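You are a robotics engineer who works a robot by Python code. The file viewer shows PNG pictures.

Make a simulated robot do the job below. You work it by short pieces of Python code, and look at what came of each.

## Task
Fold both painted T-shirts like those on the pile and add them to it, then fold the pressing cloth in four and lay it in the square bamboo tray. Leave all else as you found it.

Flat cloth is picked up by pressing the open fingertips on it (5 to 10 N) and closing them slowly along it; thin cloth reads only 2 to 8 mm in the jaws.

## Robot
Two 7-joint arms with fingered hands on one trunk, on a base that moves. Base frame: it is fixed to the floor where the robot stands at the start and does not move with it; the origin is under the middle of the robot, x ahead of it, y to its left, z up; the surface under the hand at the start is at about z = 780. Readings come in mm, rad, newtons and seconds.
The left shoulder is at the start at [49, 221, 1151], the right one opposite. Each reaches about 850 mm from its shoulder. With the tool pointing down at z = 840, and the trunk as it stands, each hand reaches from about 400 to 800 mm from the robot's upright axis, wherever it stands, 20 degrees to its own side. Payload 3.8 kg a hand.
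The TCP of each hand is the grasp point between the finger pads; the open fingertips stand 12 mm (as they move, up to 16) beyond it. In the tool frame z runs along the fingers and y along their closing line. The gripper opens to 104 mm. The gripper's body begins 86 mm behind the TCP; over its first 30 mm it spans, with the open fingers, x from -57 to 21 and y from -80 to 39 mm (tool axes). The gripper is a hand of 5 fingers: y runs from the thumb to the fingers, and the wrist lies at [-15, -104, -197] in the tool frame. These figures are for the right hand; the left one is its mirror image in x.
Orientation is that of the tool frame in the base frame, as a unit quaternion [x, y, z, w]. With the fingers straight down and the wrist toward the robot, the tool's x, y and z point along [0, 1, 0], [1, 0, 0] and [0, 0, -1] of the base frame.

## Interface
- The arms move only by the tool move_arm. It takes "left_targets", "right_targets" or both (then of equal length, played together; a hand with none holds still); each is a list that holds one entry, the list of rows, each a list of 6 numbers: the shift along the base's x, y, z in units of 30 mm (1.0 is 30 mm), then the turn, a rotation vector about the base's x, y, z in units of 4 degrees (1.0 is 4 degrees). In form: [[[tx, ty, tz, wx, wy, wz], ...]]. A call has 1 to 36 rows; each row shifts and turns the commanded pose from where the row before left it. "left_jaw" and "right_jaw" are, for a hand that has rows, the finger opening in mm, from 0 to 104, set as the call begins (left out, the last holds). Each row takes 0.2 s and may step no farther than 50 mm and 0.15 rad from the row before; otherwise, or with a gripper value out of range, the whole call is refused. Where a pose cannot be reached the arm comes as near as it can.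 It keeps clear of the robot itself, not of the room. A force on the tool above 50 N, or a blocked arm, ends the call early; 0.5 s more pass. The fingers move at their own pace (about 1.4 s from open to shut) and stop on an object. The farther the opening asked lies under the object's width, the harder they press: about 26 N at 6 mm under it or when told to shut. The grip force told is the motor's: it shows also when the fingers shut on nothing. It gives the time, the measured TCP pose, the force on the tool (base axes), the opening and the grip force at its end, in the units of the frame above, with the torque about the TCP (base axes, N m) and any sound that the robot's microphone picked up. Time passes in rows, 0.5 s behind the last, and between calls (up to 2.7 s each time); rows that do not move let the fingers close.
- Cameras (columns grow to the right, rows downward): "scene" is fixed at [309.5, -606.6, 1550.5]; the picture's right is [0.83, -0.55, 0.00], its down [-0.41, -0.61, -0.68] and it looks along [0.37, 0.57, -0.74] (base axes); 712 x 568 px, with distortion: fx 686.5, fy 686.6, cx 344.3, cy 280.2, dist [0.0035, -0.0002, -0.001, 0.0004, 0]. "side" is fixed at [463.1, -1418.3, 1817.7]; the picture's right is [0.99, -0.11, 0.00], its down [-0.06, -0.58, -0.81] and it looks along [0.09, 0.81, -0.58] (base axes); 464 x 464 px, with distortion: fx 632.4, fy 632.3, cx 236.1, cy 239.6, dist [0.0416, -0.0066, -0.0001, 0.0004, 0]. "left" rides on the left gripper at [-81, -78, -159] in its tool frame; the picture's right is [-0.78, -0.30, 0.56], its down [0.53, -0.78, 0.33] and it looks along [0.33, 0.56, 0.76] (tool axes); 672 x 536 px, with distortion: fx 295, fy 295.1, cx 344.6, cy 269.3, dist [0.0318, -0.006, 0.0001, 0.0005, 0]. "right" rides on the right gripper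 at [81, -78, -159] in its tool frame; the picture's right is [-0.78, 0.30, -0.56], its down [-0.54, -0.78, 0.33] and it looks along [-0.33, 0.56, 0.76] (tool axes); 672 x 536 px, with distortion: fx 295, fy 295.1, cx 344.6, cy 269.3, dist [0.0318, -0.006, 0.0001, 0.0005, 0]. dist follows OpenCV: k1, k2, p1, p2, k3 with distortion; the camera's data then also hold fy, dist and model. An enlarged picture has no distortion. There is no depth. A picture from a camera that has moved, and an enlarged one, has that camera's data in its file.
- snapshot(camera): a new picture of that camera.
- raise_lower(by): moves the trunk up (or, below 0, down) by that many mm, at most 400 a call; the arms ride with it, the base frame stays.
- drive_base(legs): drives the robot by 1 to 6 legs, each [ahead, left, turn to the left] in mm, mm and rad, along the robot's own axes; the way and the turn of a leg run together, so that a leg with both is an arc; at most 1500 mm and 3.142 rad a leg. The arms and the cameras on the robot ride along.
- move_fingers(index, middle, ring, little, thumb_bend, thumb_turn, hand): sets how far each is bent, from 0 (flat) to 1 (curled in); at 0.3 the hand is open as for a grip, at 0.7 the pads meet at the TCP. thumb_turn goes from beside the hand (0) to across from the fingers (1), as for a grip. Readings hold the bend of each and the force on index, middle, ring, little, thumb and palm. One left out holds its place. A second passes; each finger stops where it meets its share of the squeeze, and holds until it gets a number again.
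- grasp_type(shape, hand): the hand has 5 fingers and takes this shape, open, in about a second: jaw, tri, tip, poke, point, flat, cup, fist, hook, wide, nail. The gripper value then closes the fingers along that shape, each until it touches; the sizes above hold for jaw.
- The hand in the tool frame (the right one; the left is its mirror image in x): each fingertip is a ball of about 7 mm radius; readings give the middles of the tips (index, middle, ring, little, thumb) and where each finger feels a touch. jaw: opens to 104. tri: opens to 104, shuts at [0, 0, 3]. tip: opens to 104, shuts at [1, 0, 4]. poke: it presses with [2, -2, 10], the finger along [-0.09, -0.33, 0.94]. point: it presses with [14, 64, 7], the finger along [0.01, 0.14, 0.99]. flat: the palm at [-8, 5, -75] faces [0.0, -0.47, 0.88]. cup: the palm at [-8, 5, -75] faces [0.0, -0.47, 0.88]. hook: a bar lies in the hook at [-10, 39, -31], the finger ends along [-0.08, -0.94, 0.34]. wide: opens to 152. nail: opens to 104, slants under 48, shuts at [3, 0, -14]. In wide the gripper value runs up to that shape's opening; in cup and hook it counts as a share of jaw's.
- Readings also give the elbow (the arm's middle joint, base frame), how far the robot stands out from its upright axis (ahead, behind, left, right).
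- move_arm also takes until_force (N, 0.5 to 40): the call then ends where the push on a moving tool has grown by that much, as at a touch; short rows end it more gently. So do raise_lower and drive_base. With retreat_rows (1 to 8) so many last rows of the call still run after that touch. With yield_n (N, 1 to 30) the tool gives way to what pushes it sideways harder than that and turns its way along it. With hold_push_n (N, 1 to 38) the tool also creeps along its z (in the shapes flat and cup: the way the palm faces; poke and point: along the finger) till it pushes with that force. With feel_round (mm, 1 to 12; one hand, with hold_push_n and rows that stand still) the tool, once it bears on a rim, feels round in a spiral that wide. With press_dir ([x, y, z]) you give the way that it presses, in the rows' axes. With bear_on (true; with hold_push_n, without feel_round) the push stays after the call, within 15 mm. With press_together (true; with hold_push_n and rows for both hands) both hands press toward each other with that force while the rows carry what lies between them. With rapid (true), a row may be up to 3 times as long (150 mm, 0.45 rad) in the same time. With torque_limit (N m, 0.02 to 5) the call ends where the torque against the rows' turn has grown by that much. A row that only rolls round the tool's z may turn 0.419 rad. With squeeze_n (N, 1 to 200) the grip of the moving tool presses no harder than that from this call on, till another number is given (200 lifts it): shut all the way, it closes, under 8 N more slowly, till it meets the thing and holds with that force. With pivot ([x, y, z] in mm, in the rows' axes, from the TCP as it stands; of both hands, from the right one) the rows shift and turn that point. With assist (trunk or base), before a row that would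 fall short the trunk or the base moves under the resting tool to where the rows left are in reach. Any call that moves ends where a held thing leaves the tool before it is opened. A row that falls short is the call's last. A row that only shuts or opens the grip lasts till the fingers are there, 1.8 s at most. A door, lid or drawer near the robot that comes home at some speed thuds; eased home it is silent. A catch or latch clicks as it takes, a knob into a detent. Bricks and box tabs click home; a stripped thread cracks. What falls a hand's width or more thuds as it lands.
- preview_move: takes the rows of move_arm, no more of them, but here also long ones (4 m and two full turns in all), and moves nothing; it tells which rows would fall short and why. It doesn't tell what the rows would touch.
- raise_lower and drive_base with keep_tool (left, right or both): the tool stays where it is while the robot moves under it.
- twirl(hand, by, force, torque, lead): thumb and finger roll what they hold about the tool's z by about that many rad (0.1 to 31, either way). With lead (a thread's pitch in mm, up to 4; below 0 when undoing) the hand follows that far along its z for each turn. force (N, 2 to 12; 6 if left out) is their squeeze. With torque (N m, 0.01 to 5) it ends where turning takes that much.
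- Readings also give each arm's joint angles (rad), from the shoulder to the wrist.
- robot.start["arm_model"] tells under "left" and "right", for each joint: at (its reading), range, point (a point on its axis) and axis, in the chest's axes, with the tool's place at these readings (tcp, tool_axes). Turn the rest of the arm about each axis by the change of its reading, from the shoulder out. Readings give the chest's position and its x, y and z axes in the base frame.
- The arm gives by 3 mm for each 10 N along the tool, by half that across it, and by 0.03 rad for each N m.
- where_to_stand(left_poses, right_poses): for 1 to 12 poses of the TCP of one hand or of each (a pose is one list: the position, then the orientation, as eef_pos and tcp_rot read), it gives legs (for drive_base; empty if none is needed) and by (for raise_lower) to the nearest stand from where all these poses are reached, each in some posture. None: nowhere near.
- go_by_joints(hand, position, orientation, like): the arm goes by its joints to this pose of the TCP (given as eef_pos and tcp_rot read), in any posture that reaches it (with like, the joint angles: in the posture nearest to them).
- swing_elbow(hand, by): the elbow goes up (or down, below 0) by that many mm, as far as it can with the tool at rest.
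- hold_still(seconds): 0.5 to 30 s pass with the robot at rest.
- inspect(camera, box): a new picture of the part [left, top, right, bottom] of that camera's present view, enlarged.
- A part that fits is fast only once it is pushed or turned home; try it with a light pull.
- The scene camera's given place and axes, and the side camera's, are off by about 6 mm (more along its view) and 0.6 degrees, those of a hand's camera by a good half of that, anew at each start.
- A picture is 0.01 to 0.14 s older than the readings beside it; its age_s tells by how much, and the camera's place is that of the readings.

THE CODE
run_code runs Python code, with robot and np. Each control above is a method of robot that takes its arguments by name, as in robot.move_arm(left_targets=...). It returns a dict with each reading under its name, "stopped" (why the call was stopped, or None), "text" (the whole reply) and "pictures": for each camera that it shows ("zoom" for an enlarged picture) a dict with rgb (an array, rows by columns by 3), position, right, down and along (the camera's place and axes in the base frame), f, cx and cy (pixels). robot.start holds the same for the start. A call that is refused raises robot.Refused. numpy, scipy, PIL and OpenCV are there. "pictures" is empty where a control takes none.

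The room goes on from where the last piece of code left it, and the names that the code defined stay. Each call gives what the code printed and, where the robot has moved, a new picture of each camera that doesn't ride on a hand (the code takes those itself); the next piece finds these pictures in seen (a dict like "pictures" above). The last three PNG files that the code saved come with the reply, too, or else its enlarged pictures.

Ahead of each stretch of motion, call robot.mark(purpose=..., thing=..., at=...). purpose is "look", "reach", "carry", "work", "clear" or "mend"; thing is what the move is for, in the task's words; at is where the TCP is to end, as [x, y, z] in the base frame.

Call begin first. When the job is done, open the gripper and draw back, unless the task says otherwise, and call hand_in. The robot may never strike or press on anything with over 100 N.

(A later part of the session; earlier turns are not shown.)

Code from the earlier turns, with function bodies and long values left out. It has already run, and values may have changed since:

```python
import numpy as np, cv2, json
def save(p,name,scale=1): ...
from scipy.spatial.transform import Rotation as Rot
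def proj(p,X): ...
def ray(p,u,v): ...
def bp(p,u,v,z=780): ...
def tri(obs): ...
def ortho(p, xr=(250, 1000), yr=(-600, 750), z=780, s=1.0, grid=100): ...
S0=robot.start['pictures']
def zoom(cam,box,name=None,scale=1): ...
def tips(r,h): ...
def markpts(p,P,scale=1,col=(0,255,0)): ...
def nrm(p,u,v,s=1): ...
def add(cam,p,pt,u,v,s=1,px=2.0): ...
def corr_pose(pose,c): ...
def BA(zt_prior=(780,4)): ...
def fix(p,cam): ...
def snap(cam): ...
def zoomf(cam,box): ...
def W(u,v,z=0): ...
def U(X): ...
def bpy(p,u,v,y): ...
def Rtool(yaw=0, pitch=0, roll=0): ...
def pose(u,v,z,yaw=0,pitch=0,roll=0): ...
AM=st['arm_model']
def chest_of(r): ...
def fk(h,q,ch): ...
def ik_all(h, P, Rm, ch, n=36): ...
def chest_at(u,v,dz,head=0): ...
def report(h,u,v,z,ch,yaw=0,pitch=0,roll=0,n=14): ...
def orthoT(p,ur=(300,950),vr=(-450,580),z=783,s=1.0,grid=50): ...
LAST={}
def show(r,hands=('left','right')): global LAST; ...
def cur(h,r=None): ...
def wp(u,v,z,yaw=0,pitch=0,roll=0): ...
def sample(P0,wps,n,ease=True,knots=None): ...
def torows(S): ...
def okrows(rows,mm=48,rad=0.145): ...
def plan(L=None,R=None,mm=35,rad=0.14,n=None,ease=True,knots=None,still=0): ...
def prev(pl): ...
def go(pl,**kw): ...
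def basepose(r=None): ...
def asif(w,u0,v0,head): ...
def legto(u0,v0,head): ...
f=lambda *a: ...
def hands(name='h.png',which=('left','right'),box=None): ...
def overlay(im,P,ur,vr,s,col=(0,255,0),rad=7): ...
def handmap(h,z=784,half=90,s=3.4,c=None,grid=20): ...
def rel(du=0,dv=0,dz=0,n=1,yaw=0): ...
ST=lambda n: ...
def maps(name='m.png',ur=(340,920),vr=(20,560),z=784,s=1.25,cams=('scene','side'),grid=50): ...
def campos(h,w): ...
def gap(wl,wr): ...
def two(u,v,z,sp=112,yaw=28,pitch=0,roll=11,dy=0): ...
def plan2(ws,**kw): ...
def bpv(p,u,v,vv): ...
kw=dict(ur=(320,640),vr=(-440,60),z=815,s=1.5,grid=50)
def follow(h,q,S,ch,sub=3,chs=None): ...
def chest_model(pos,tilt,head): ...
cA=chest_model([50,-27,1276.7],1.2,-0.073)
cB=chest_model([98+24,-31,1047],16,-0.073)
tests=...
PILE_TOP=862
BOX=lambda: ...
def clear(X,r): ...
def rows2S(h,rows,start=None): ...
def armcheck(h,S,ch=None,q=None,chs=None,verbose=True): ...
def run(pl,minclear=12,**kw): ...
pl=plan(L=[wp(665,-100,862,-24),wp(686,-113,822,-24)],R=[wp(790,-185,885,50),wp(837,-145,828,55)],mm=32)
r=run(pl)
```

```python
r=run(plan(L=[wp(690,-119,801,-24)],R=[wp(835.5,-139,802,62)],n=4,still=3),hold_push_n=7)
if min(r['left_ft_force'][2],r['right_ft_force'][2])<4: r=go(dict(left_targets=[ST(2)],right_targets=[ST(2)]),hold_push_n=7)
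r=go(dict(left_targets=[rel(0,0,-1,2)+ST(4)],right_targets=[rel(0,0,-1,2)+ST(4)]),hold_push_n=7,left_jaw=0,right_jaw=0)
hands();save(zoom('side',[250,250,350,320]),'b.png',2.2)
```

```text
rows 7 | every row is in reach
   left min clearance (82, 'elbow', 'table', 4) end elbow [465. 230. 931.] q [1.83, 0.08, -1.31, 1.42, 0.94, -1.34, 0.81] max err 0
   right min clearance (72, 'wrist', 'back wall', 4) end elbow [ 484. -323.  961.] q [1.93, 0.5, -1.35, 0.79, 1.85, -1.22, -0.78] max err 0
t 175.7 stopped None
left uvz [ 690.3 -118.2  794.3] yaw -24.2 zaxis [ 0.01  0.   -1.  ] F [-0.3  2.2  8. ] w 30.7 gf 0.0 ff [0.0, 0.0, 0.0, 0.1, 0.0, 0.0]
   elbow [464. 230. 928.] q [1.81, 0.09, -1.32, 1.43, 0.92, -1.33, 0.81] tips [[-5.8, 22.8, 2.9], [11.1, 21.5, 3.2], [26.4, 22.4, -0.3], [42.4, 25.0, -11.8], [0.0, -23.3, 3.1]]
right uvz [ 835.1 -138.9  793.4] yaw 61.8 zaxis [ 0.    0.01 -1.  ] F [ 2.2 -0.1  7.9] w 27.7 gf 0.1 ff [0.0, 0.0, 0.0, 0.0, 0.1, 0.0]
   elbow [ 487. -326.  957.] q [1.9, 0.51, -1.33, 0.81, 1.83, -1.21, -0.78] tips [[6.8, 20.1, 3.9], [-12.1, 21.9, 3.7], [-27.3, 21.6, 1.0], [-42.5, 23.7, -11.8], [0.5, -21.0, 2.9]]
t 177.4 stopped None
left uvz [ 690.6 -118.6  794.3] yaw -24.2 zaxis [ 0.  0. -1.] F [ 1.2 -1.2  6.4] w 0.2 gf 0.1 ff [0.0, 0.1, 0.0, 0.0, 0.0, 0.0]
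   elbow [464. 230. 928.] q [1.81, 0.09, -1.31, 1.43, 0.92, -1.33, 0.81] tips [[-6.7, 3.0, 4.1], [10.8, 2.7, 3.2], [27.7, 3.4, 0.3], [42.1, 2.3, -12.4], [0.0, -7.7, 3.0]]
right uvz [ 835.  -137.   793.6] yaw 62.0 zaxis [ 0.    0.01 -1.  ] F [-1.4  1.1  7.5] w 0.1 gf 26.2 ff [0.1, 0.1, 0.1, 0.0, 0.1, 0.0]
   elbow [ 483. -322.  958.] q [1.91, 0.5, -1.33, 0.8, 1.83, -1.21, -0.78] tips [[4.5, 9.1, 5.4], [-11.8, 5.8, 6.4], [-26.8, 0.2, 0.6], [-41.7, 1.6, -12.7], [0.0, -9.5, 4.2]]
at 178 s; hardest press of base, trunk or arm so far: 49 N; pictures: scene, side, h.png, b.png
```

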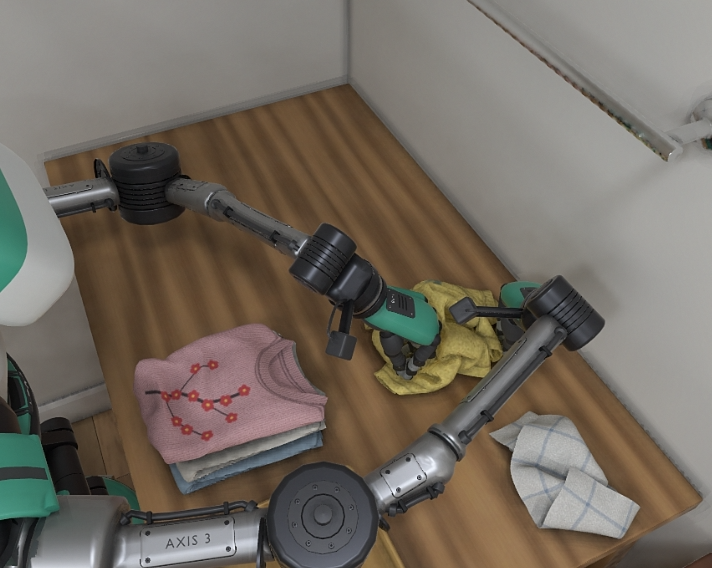

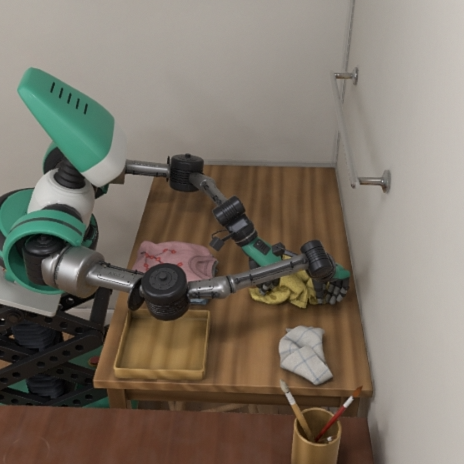

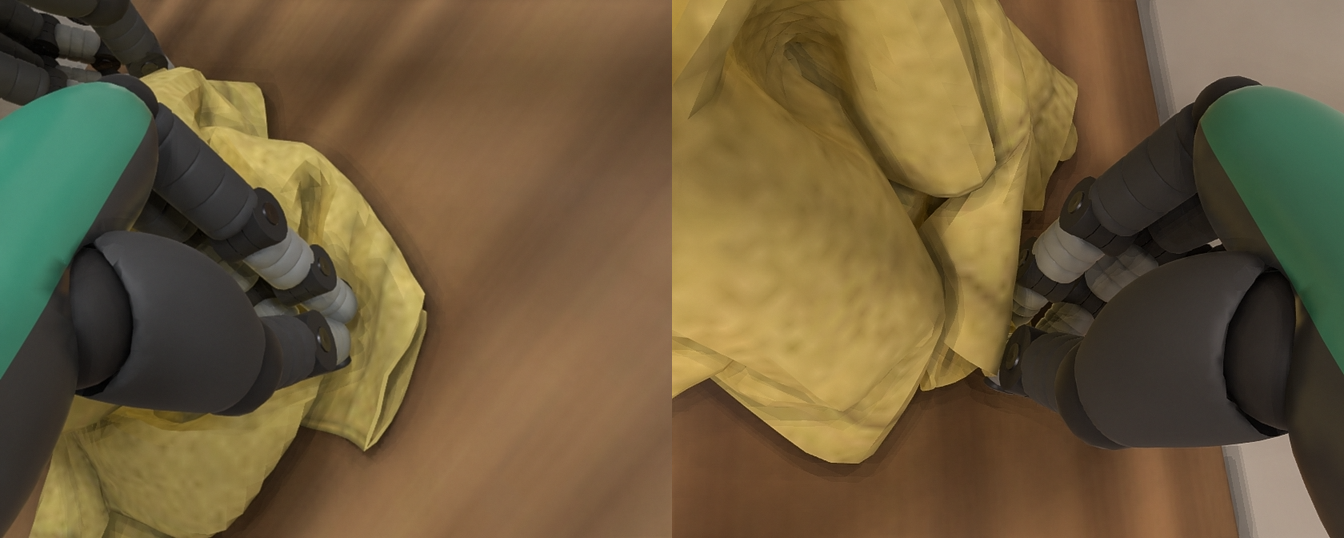

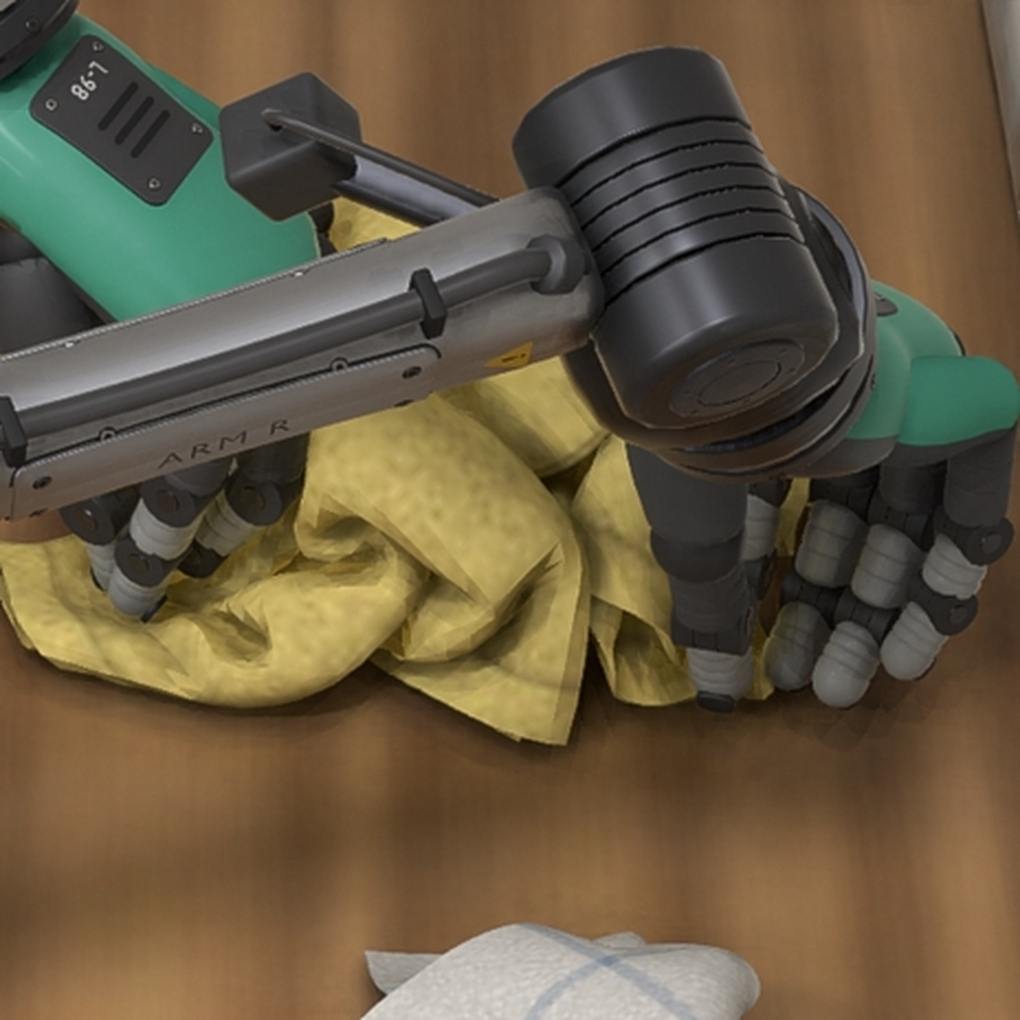

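```python
save(np.hstack([handmap('left',z=786,c=np.array([680,-115,0])),orthoT(zoomf('scene',[350,320,450,410]),(590,770),(-205,-25),786,3.4,20)[:610,:610]]),'a.png')
save(zoom('right',[230,250,390,400]),'b.png',1.3)
```

```text
at 178 s; hardest press of base, trunk or arm so far: 49 N; pictures: a.png, b.png
```

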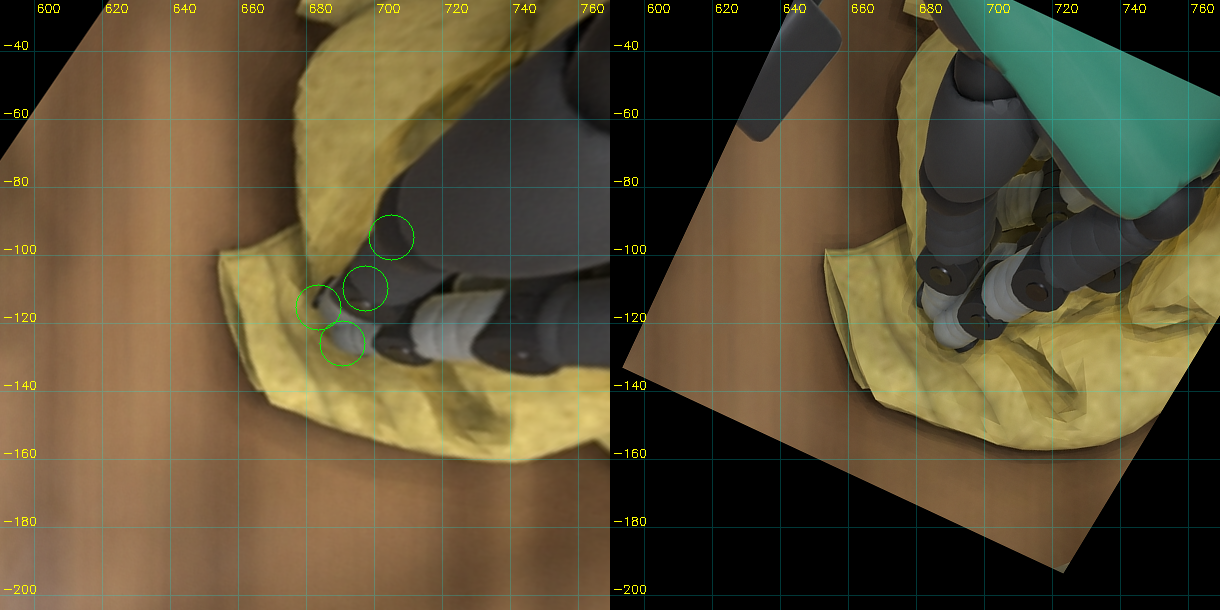

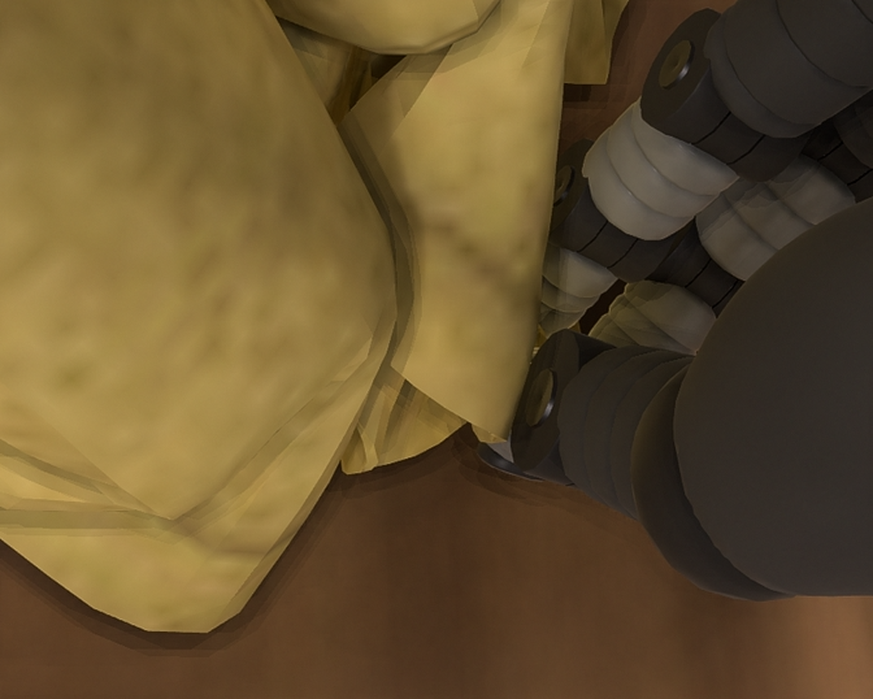

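```python
import inspect as _i
show(LAST)
a=handmap('left',z=786,half=90,s=3.6);b=handmap('right',z=786,half=90,s=3.6)
save(np.hstack([a,b]),'hm.png')
hands()
maps('m.png',ur=(600,920),vr=(-260,80),z=786,s=2.0,cams=('scene','side'),grid=20)
```

```text
t 177.4 stopped None
left uvz [ 690.6 -118.6  794.3] yaw -24.2 zaxis [ 0.  0. -1.] F [ 1.2 -1.2  6.4] w 0.2 gf 0.1 ff [0.0, 0.1, 0.0, 0.0, 0.0, 0.0]
   elbow [464. 230. 928.] q [1.81, 0.09, -1.31, 1.43, 0.92, -1.33, 0.81] tips [[-6.7, 3.0, 4.1], [10.8, 2.7, 3.2], [27.7, 3.4, 0.3], [42.1, 2.3, -12.4], [0.0, -7.7, 3.0]]
right uvz [ 835.  -137.   793.6] yaw 62.0 zaxis [ 0.    0.01 -1.  ] F [-1.4  1.1  7.5] w 0.1 gf 26.2 ff [0.1, 0.1, 0.1, 0.0, 0.1, 0.0]
   elbow [ 483. -322.  958.] q [1.91, 0.5, -1.33, 0.8, 1.83, -1.21, -0.78] tips [[4.5, 9.1, 5.4], [-11.8, 5.8, 6.4], [-26.8, 0.2, 0.6], [-41.7, 1.6, -12.7], [0.0, -9.5, 4.2]]
at 178 s; hardest press of base, trunk or arm so far: 49 N; pictures: hm.png, h.png, m.png
```

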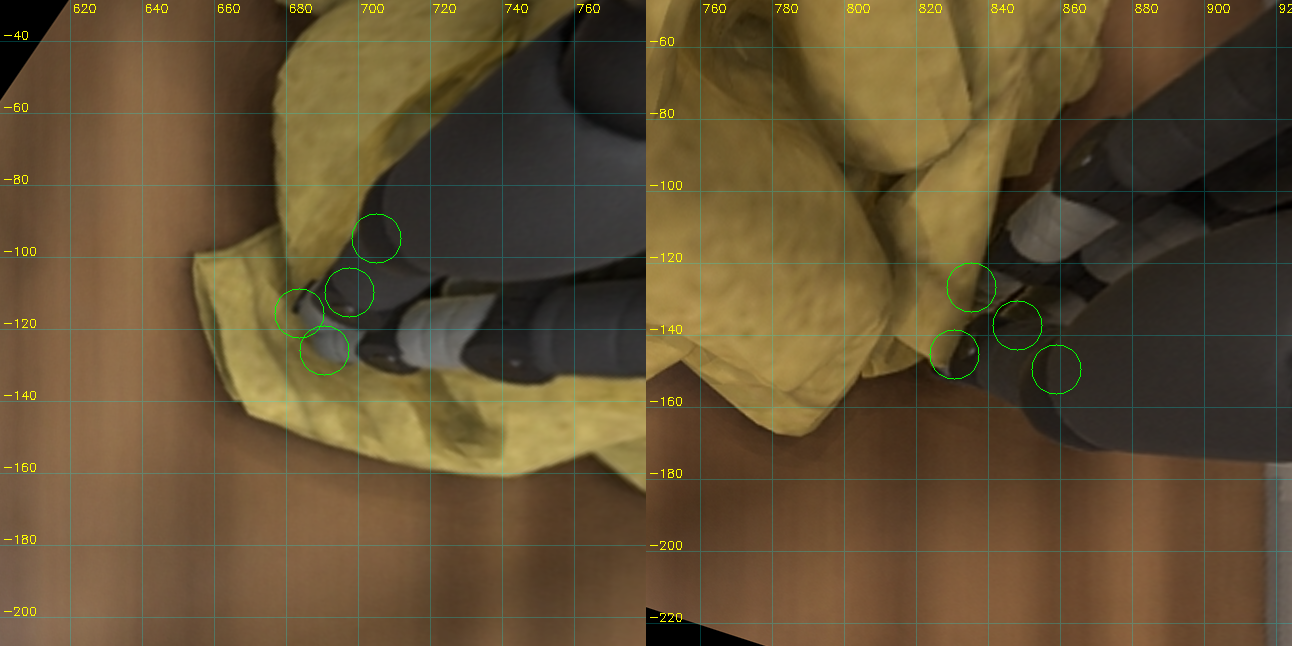

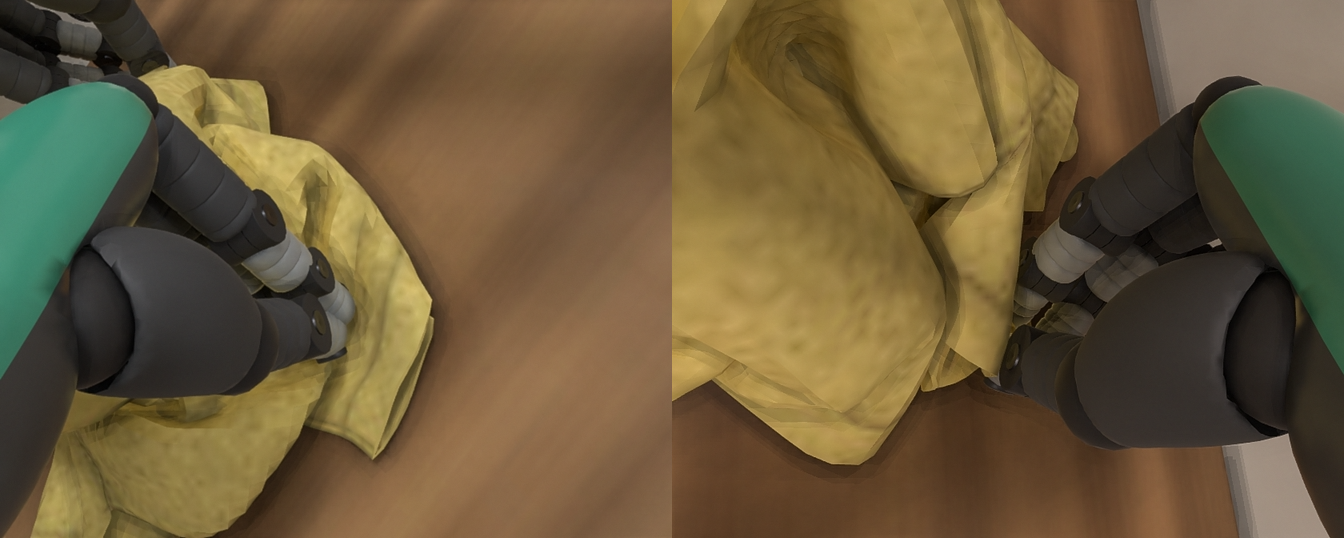

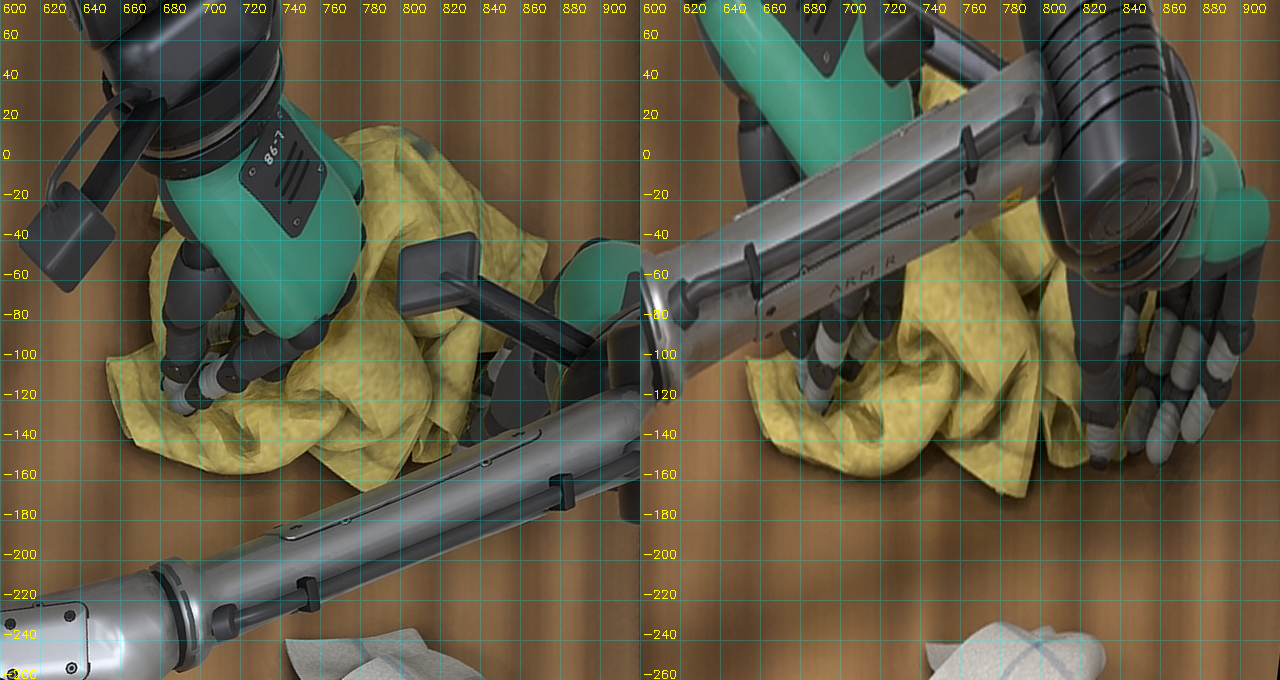

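```python
print(gap(wp(680,-124,794,-40,2),cur('right')))
robot.mark(purpose='mend',thing='yellow T-shirt hem corner',at=list(W(680,-124,794)))
pl=plan(L=[wp(688,-120,816,-28,1)],n=2)
run(pl)
pl=plan(L=[wp(680,-124,812,-40,2)],n=3)
run(pl,left_jaw=34)
a=handmap('left',z=786,half=90,s=3.6)
save(a,'hm.png');hands()
print(LAST.keys())
```

```text
(np.float64(52.0), (np.int64(1), np.int64(0)))
rows 2 | every row is in reach
   left min clearance (82, 'elbow', 'table', 1) end elbow [464. 234. 935.] q [1.83, 0.1, -1.29, 1.44, 0.96, -1.32, 0.73] max err 0
t 179.2 stopped None
left uvz [ 687.4 -119.   815.1] yaw -27.7 zaxis [ 0.01 -0.   -1.  ] F [-0.2 -0.   0.1] w 0.2 gf 26.0 ff [0.1, 0.1, 0.1, 0.0, 0.1, 0.0]
   elbow [464. 231. 933.] q [1.83, 0.1, -1.28, 1.44, 0.96, -1.34, 0.74] tips [[-7.6, 2.0, 4.0], [8.1, 0.0, 3.5], [28.1, -1.3, -0.1], [42.1, 2.3, -12.4], [0.6, -3.4, 4.3]]
rows 3 | every row is in reach
   left min clearance (76, 'elbow', 'table', 3) end elbow [462. 245. 925.] q [1.8, 0.14, -1.26, 1.46, 1.05, -1.24, 0.51] max err 0
t 180.7 stopped None
left uvz [ 680.1 -125.2  810.3] yaw -40.2 zaxis [ 0.03 -0.03 -1.  ] F [ 0.1  0.4 -0.1] w 32.0 gf 0.0 ff [0.0, 0.0, 0.0, 0.0, 0.0, 0.0]
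   elbow [464. 246. 922.] q [1.79, 0.14, -1.25, 1.47, 1.04, -1.23, 0.52] tips [[-5.5, 23.9, 3.7], [11.4, 23.5, 4.6], [27.6, 23.9, 0.3], [41.7, 26.9, -11.4], [0.5, -24.8, 3.7]]
dict_keys(['stopped', 'text', 'clock', 'left_eef_pos', 'left_tcp_rot', 'left_ft_force', 'left_wrist_torque', 'left_grip_width', 'left_grip_force', 'left_shape', 'left_bend', 'left_finger forces', 'left_fingertips', 'left_joint angles', 'left_elbow', 'right_eef_pos', 'right_tcp_rot', 'right_ft_force', 'right_wrist_torque', 'right_grip_width', 'right_grip_force', 'right_shape', 'right_bend', 'right_finger forces', 'right_fingertips', 'right_touch', 'right_joint angles', 'right_elbow', "left joints allow a turn about the tool's z of", 'trunk travel left (down, up)', 'robot x, y, heading', 'stands out', 'chest position', 'chest axes', 'hardest press of base, trunk or arm so far', 'stops so far', 'pictures'])
at 181 s; hardest press of base, trunk or arm so far: 49 N; pictures: scene, side, hm.png, h.png
```

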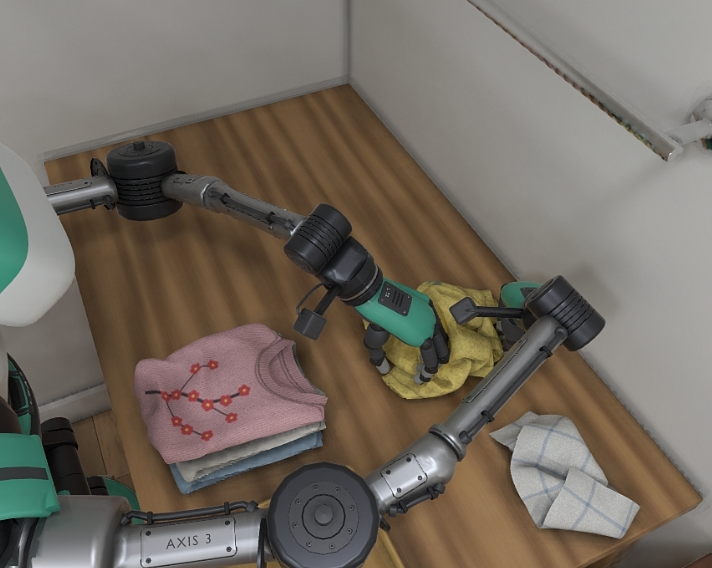

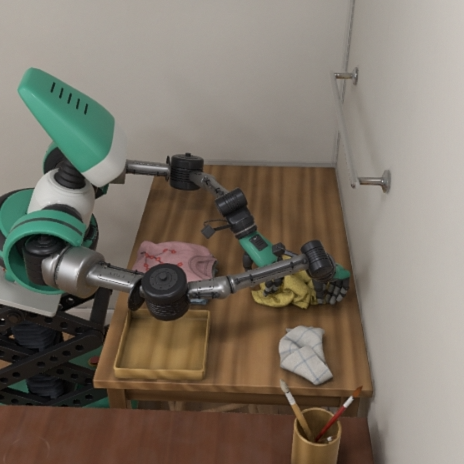

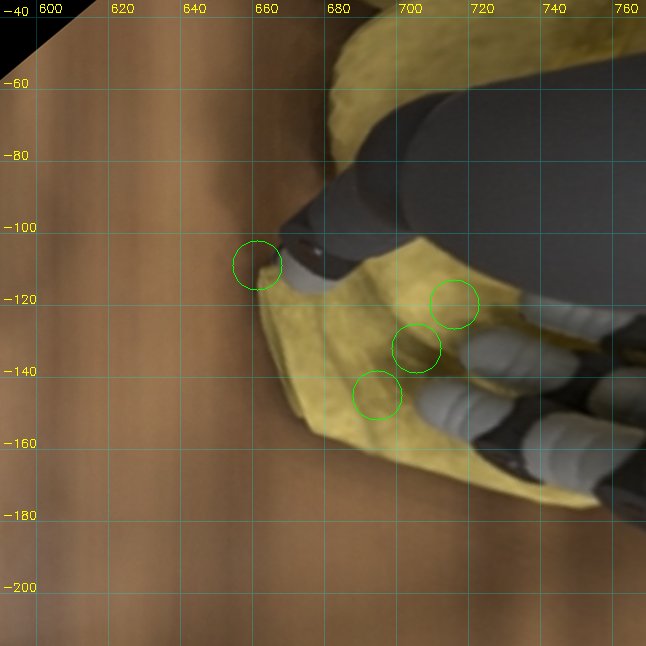

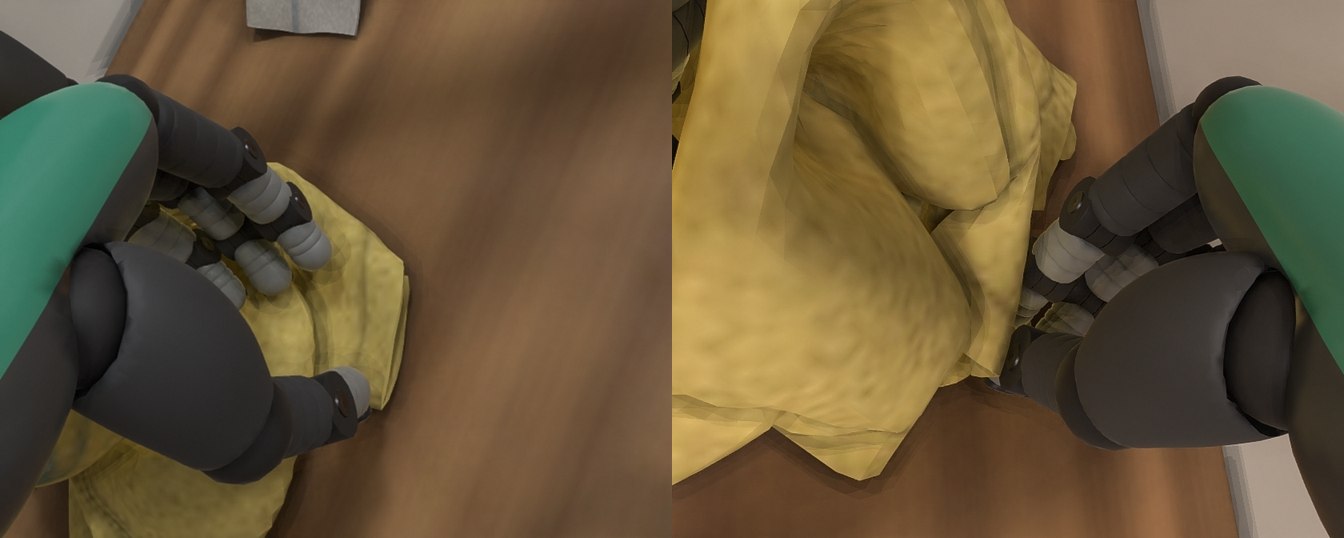

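```python
ps=zoomf('scene',[350,310,470,410]);save(ps,'z1.png')
pl_=zoomf('left',[200,140,460,460]);save(pl_,'z2.png')
print(ps['rgb'].shape,pl_['rgb'].shape)
print(LAST['right_touch'])
```

```text
(571, 712, 3) (538, 672, 3)
[None, [-8.3, 4.1, 14.4], None, None, None]
at 181 s; hardest press of base, trunk or arm so far: 49 N; pictures: z1.png, z2.png
```

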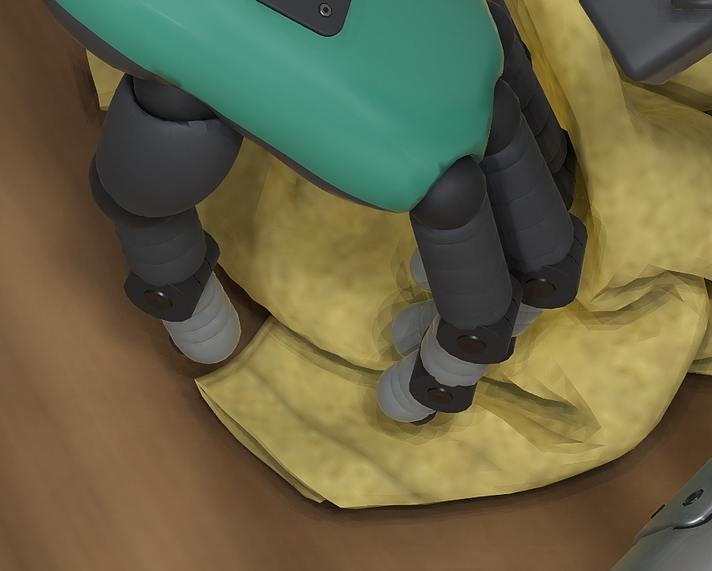

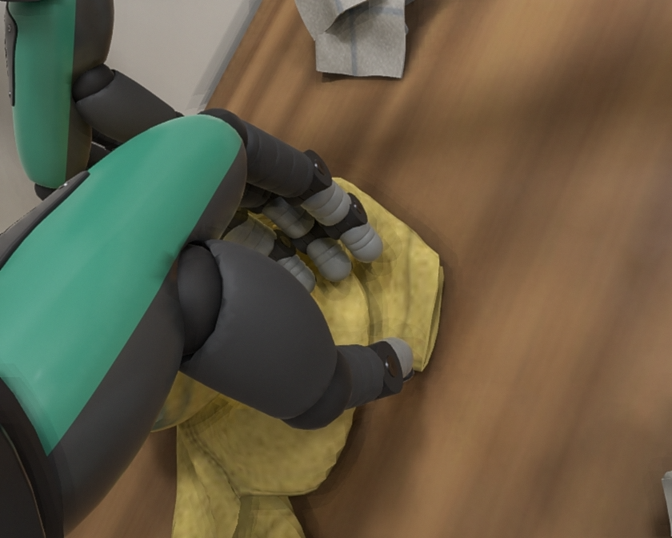

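```python
for a,b in [((196,381),(421,373)),((325,503),(442,266)),((340,507),(438,254))]:
    X=tri([(ps,*a),(pl_,*b)]);print(X)
for a in [(196,381),(270,316),(340,507),(470,500),(590,462),(330,355),(380,372)]:
    print(a,U(bp(ps,*a,786)).round())
maps('m.png',ur=(630,790),vr=(-200,-40),z=786,s=3.6,cams=('scene','left'),grid=10)
```

```text
(array([ 636.9, -206.6,  787.4]), array([0.6, 0.6]))
(array([ 641.7, -249.5,  787.2]), array([0.2, 0.2]))
(array([ 642.9, -253.5,  790.3]), array([0.6, 0.6]))
(196, 381) [ 661. -109.  786.]
(270, 316) [ 685. -100.  786.]
(340, 507) [ 675. -153.  786.]
(470, 500) [ 702. -163.  786.]
(590, 462) [ 732. -166.  786.]
(330, 355) [ 692. -115.  786.]
(380, 372) [ 700. -124.  786.]
at 181 s; hardest press of base, trunk or arm so far: 49 N; pictures: m.png
```

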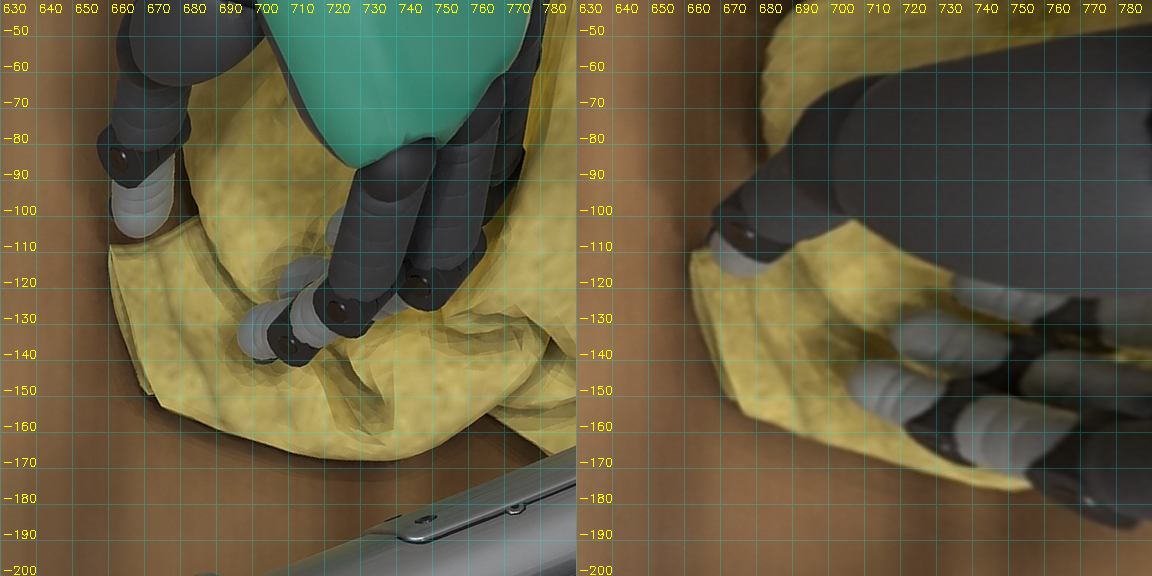

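```python
pl=plan(L=[wp(682,-131,809,-47,2),wp(682.5,-132,801,-48,2)],n=3,still=4)
run(pl,left_jaw=28,hold_push_n=7)
print(LAST['left_wrist_torque'],LAST.get('left_touch'))
a=handmap('left',z=786,half=70,s=4)
save(a,'hm.png');ps=zoomf('scene',[350,310,470,410]);save(ps,'z1.png')
```

```text
rows 7 | every row is in reach
   left min clearance (69, 'elbow', 'table', 3) end elbow [462. 239. 918.] q [1.77, 0.12, -1.25, 1.4, 1.12, -1.18, 0.32] max err 0
t 182.6 stopped None
left uvz [ 683.2 -131.2  795.2] yaw -47.9 zaxis [ 0.03 -0.03 -1.  ] F [-0.1  1.5  8.6] w 26.9 gf 0.1 ff [0.1, 0.0, 0.0, 0.0, 0.0, 0.0]
   elbow [461. 241. 914.] q [1.76, 0.12, -1.25, 1.41, 1.1, -1.17, 0.33] tips [[-5.5, 20.8, 4.1], [12.0, 21.4, 3.9], [27.5, 20.6, 0.4], [43.3, 23.7, -11.6], [0.5, -22.1, 3.1]]
[-0.02, -0.23, 0.11] None
at 183 s; hardest press of base, trunk or arm so far: 49 N; pictures: scene, side, hm.png, z1.png
```

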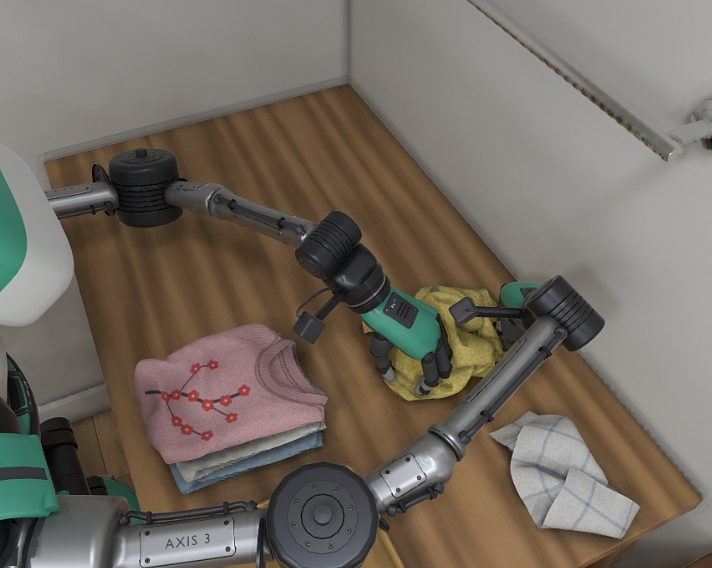

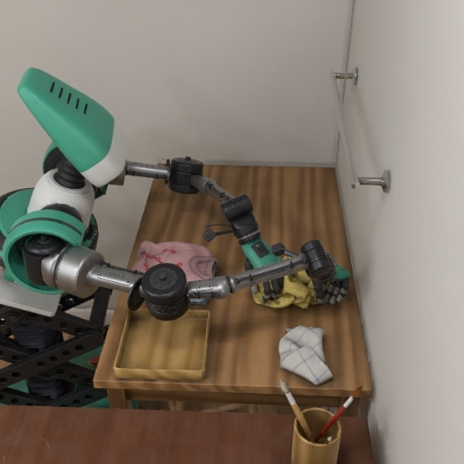

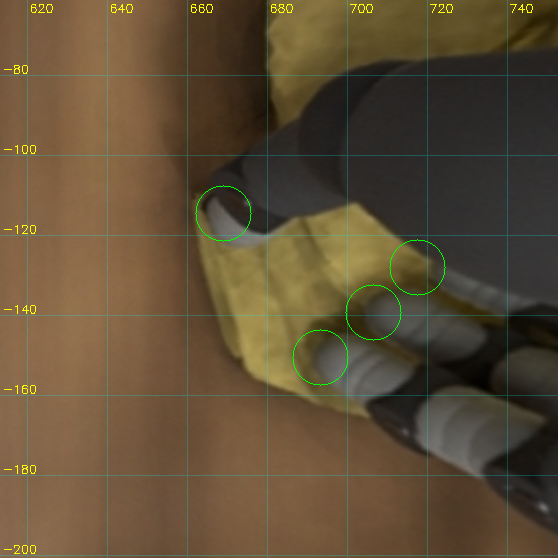

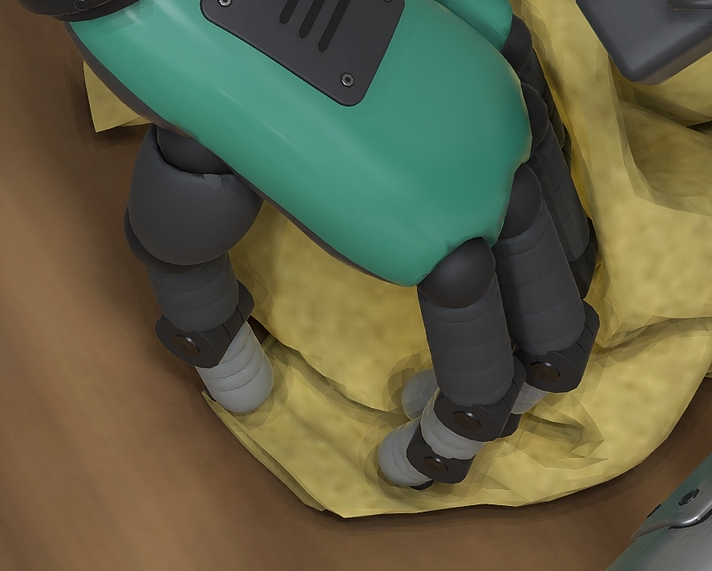

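```python
def cop(h):
    F=np.array(LAST[h+'_ft_force']);T=np.array(LAST[h+'_wrist_torque'])*1000;rz=-12
    rx=(rz*F[0]-T[1])/F[2];ry=(T[0]+rz*F[1])/F[2]
    r=np.array([rx,ry,rz]);return cur(h)[1].inv().apply(r).round(1)
print(cop('left'),cop('right'))
R0=cur('left')[1];dR=(Rtool(-48,6.5,0)*R0.inv()).as_rotvec(degrees=True)/4
r=robot.move_arm(left_targets=[[[0,0,0,*map(float,dR)]]+ST(3)],hold_push_n=7);show(r,['left'])
print(cop('left'),LAST['left_wrist_torque'])
ps=zoomf('scene',[350,310,470,410]);save(ps,'z1.png')
```

```text
[19.6 17.8 12.9] [ 9.1 12.1 12. ]
t 183.9 stopped None
left uvz [ 682.5 -131.   796.3] yaw -48.5 zaxis [ 0.06 -0.08 -1.  ] F [-0.6  1.1  6.4] w 27.5 gf 0.2 ff [0.1, 0.1, 0.0, 0.1, 0.0, 0.0]
   elbow [458. 255. 904.] q [1.73, 0.16, -1.24, 1.47, 1.08, -1.12, 0.34] tips [[-5.5, 20.8, 4.1], [10.1, 21.7, 4.5], [25.8, 22.9, -0.4], [42.9, 23.5, -12.1], [0.5, -22.1, 3.1]]
[11.5 -6.  11.4] [0.08, -0.04, 0.02]
at 184 s; hardest press of base, trunk or arm so far: 49 N; pictures: scene, side, z1.png
```

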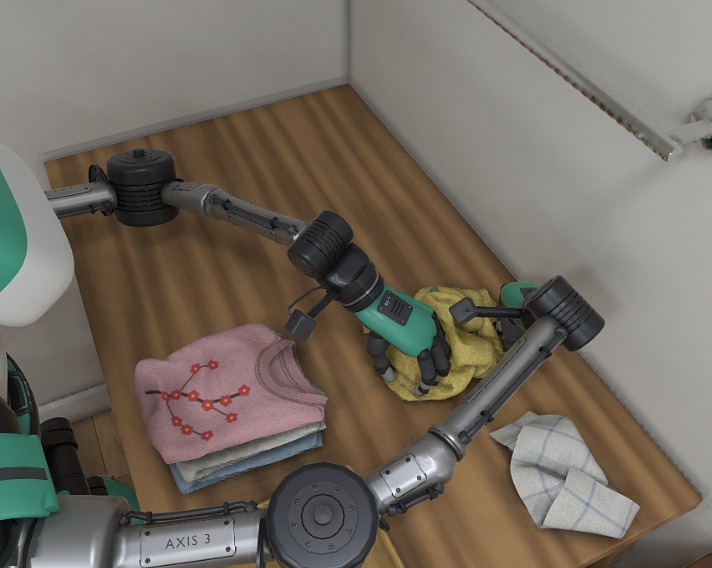

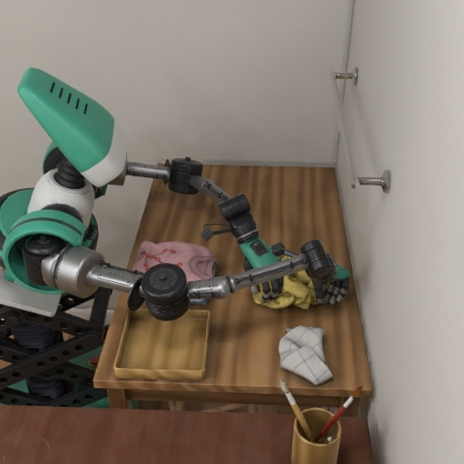

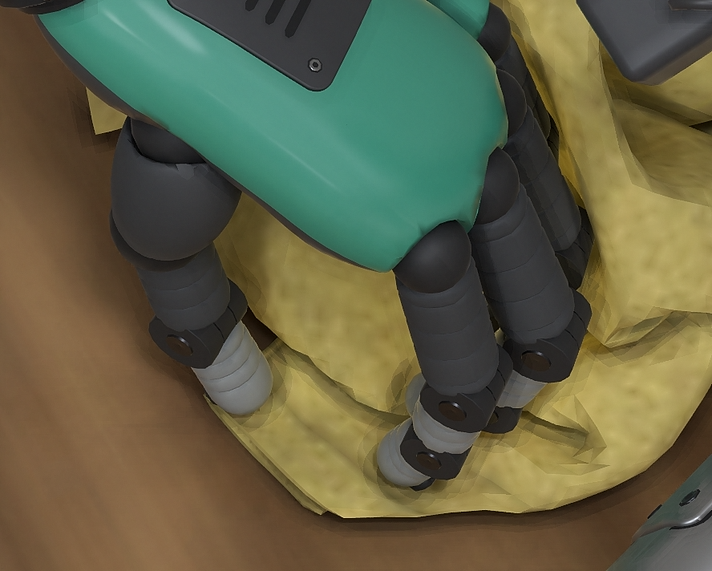

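```python
d=np.array([np.cos(np.radians(-48)),np.sin(np.radians(-48))])*10
r=robot.move_arm(left_targets=[rel(d[0],d[1],0,2)+ST(4)],left_jaw=0,hold_push_n=7);show(r,['left'])
print(cop('left'),LAST['left_wrist_torque'])
ps=zoomf('scene',[350,310,470,410]);save(ps,'z1.png');hands()
```

```text
t 185.6 stopped None
left uvz [ 690.  -138.8  794.9] yaw -48.6 zaxis [ 0.06 -0.08 -0.99] F [ 1. -1.  6.] w 0.0 gf 26.5 ff [0.0, 0.1, 0.0, 0.0, 0.0, 0.1]
   elbow [461. 241. 910.] q [1.73, 0.13, -1.24, 1.41, 1.08, -1.11, 0.32] tips [[-7.1, 0.5, 3.8], [10.4, 1.3, 3.4], [27.0, -0.8, 0.3], [42.9, 1.6, -12.9], [1.9, -1.0, 1.8]]
[19.7 -7.  11.3] [0.08, -0.09, -0.02]
at 186 s; hardest press of base, trunk or arm so far: 49 N; pictures: scene, side, z1.png, h.png
```

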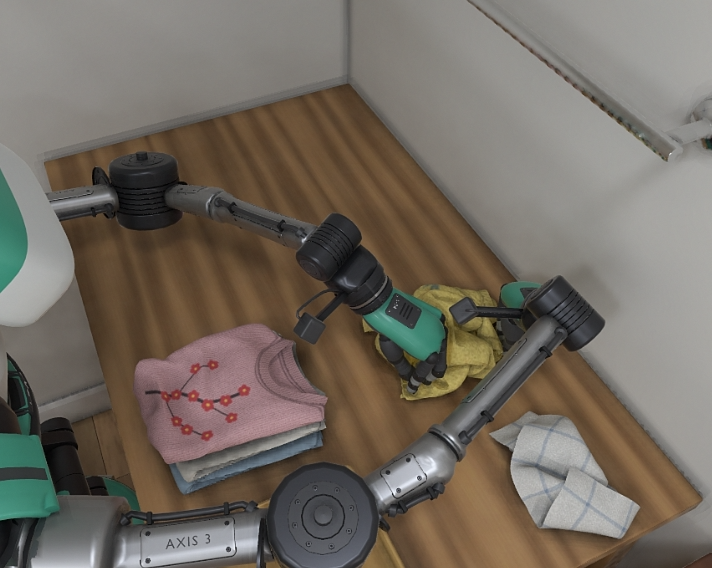

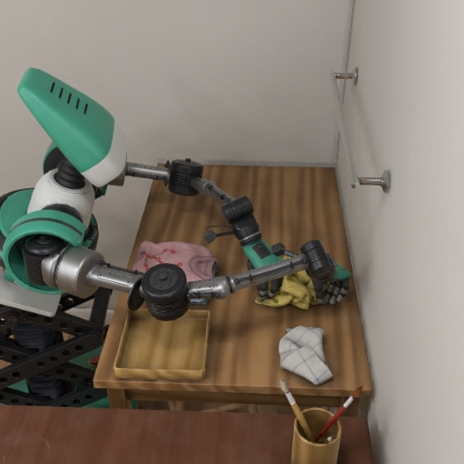

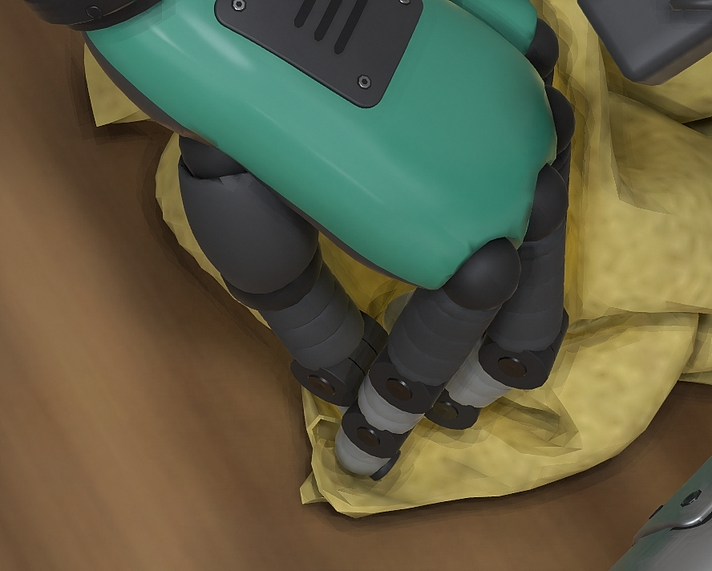

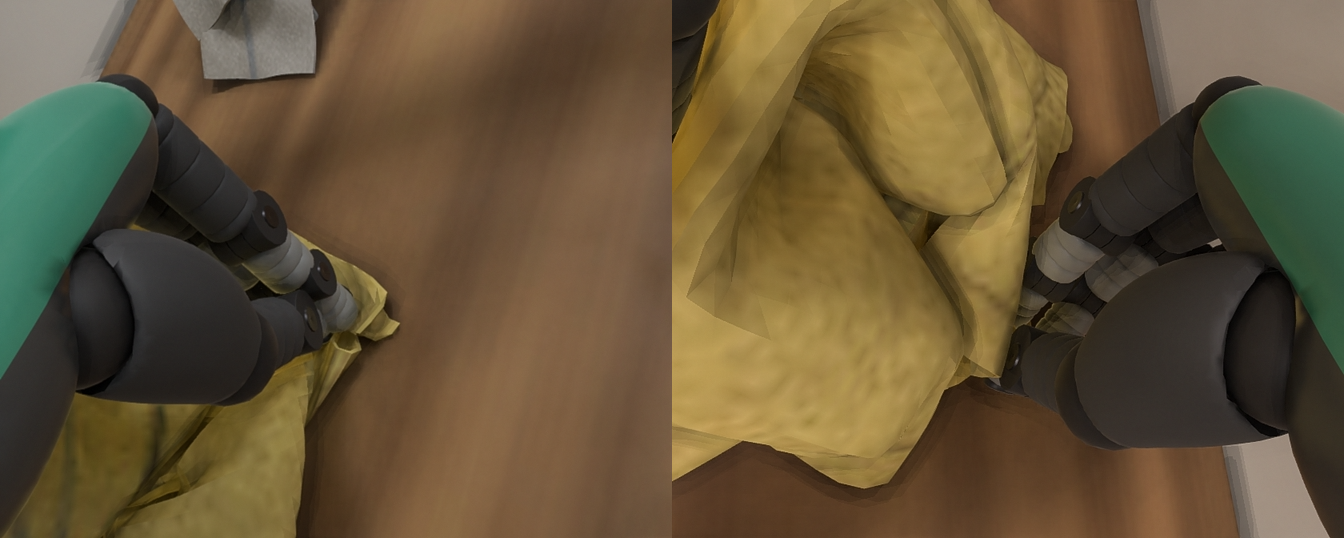

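```python
robot.mark(purpose='carry',thing='yellow T-shirt',at=list(W(685,-130,840)))
pl=plan(L=[wp(686,-130,842,-42,5)],R=[wp(828,-143,842,58,2)],n=3)
print(gap(wp(686,-130,842,-42,5),wp(828,-143,842,58,2)))
run(pl)
ps=zoomf('scene',[350,250,570,420]);save(ps,'z1.png');hands()
ps=zoomf('side',[235,245,365,335]);save(ps,'z2.png')
```

```text
(np.float64(44.0), (np.int64(6), np.int64(0)))
rows 3 | every row is in reach
   left min clearance (65, 'elbow', 'table', 1) end elbow [463. 242. 932.] q [1.81, 0.13, -1.21, 1.45, 1.06, -1.23, 0.46] max err 0
   right min clearance (77, 'elbow', 'tray', 1) end elbow [ 474. -346.  973.] q [1.97, 0.58, -1.32, 0.93, 1.82, -1.21, -0.64] max err 0
t 186.9 stopped None
left uvz [ 685.4 -130.   838.2] yaw -41.6 zaxis [ 0.06 -0.06 -1.  ] F [-0.   0.1 -0.8] w 0.0 gf 26.0 ff [0.1, 0.0, 0.0, 0.1, 0.0, 0.0]
   elbow [464. 241. 924.] q [1.8, 0.13, -1.2, 1.46, 1.04, -1.23, 0.48] tips [[-7.1, 0.5, 3.8], [8.3, 2.3, 3.2], [28.1, -0.9, 0.0], [42.9, 1.6, -12.9], [1.2, 2.3, 0.8]]
right uvz [ 826.9 -143.7  838.3] yaw 58.0 zaxis [ 0.01  0.02 -1.  ] F [0.3 0.  0.1] w 0.1 gf 26.0 ff [0.1, 0.0, 0.1, 0.0, 0.0, 0.0]
   elbow [ 475. -350.  967.] q [1.95, 0.59, -1.31, 0.95, 1.8, -1.22, -0.62] tips [[5.7, 6.5, 4.8], [-11.8, 5.8, 5.8], [-26.8, 0.2, 0.6], [-41.7, 1.6, -12.7], [0.1, -7.3, 3.8]]
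at 190 s; hardest press of base, trunk or arm so far: 49 N; pictures: scene, side, z1.png, h.png, z2.png
```

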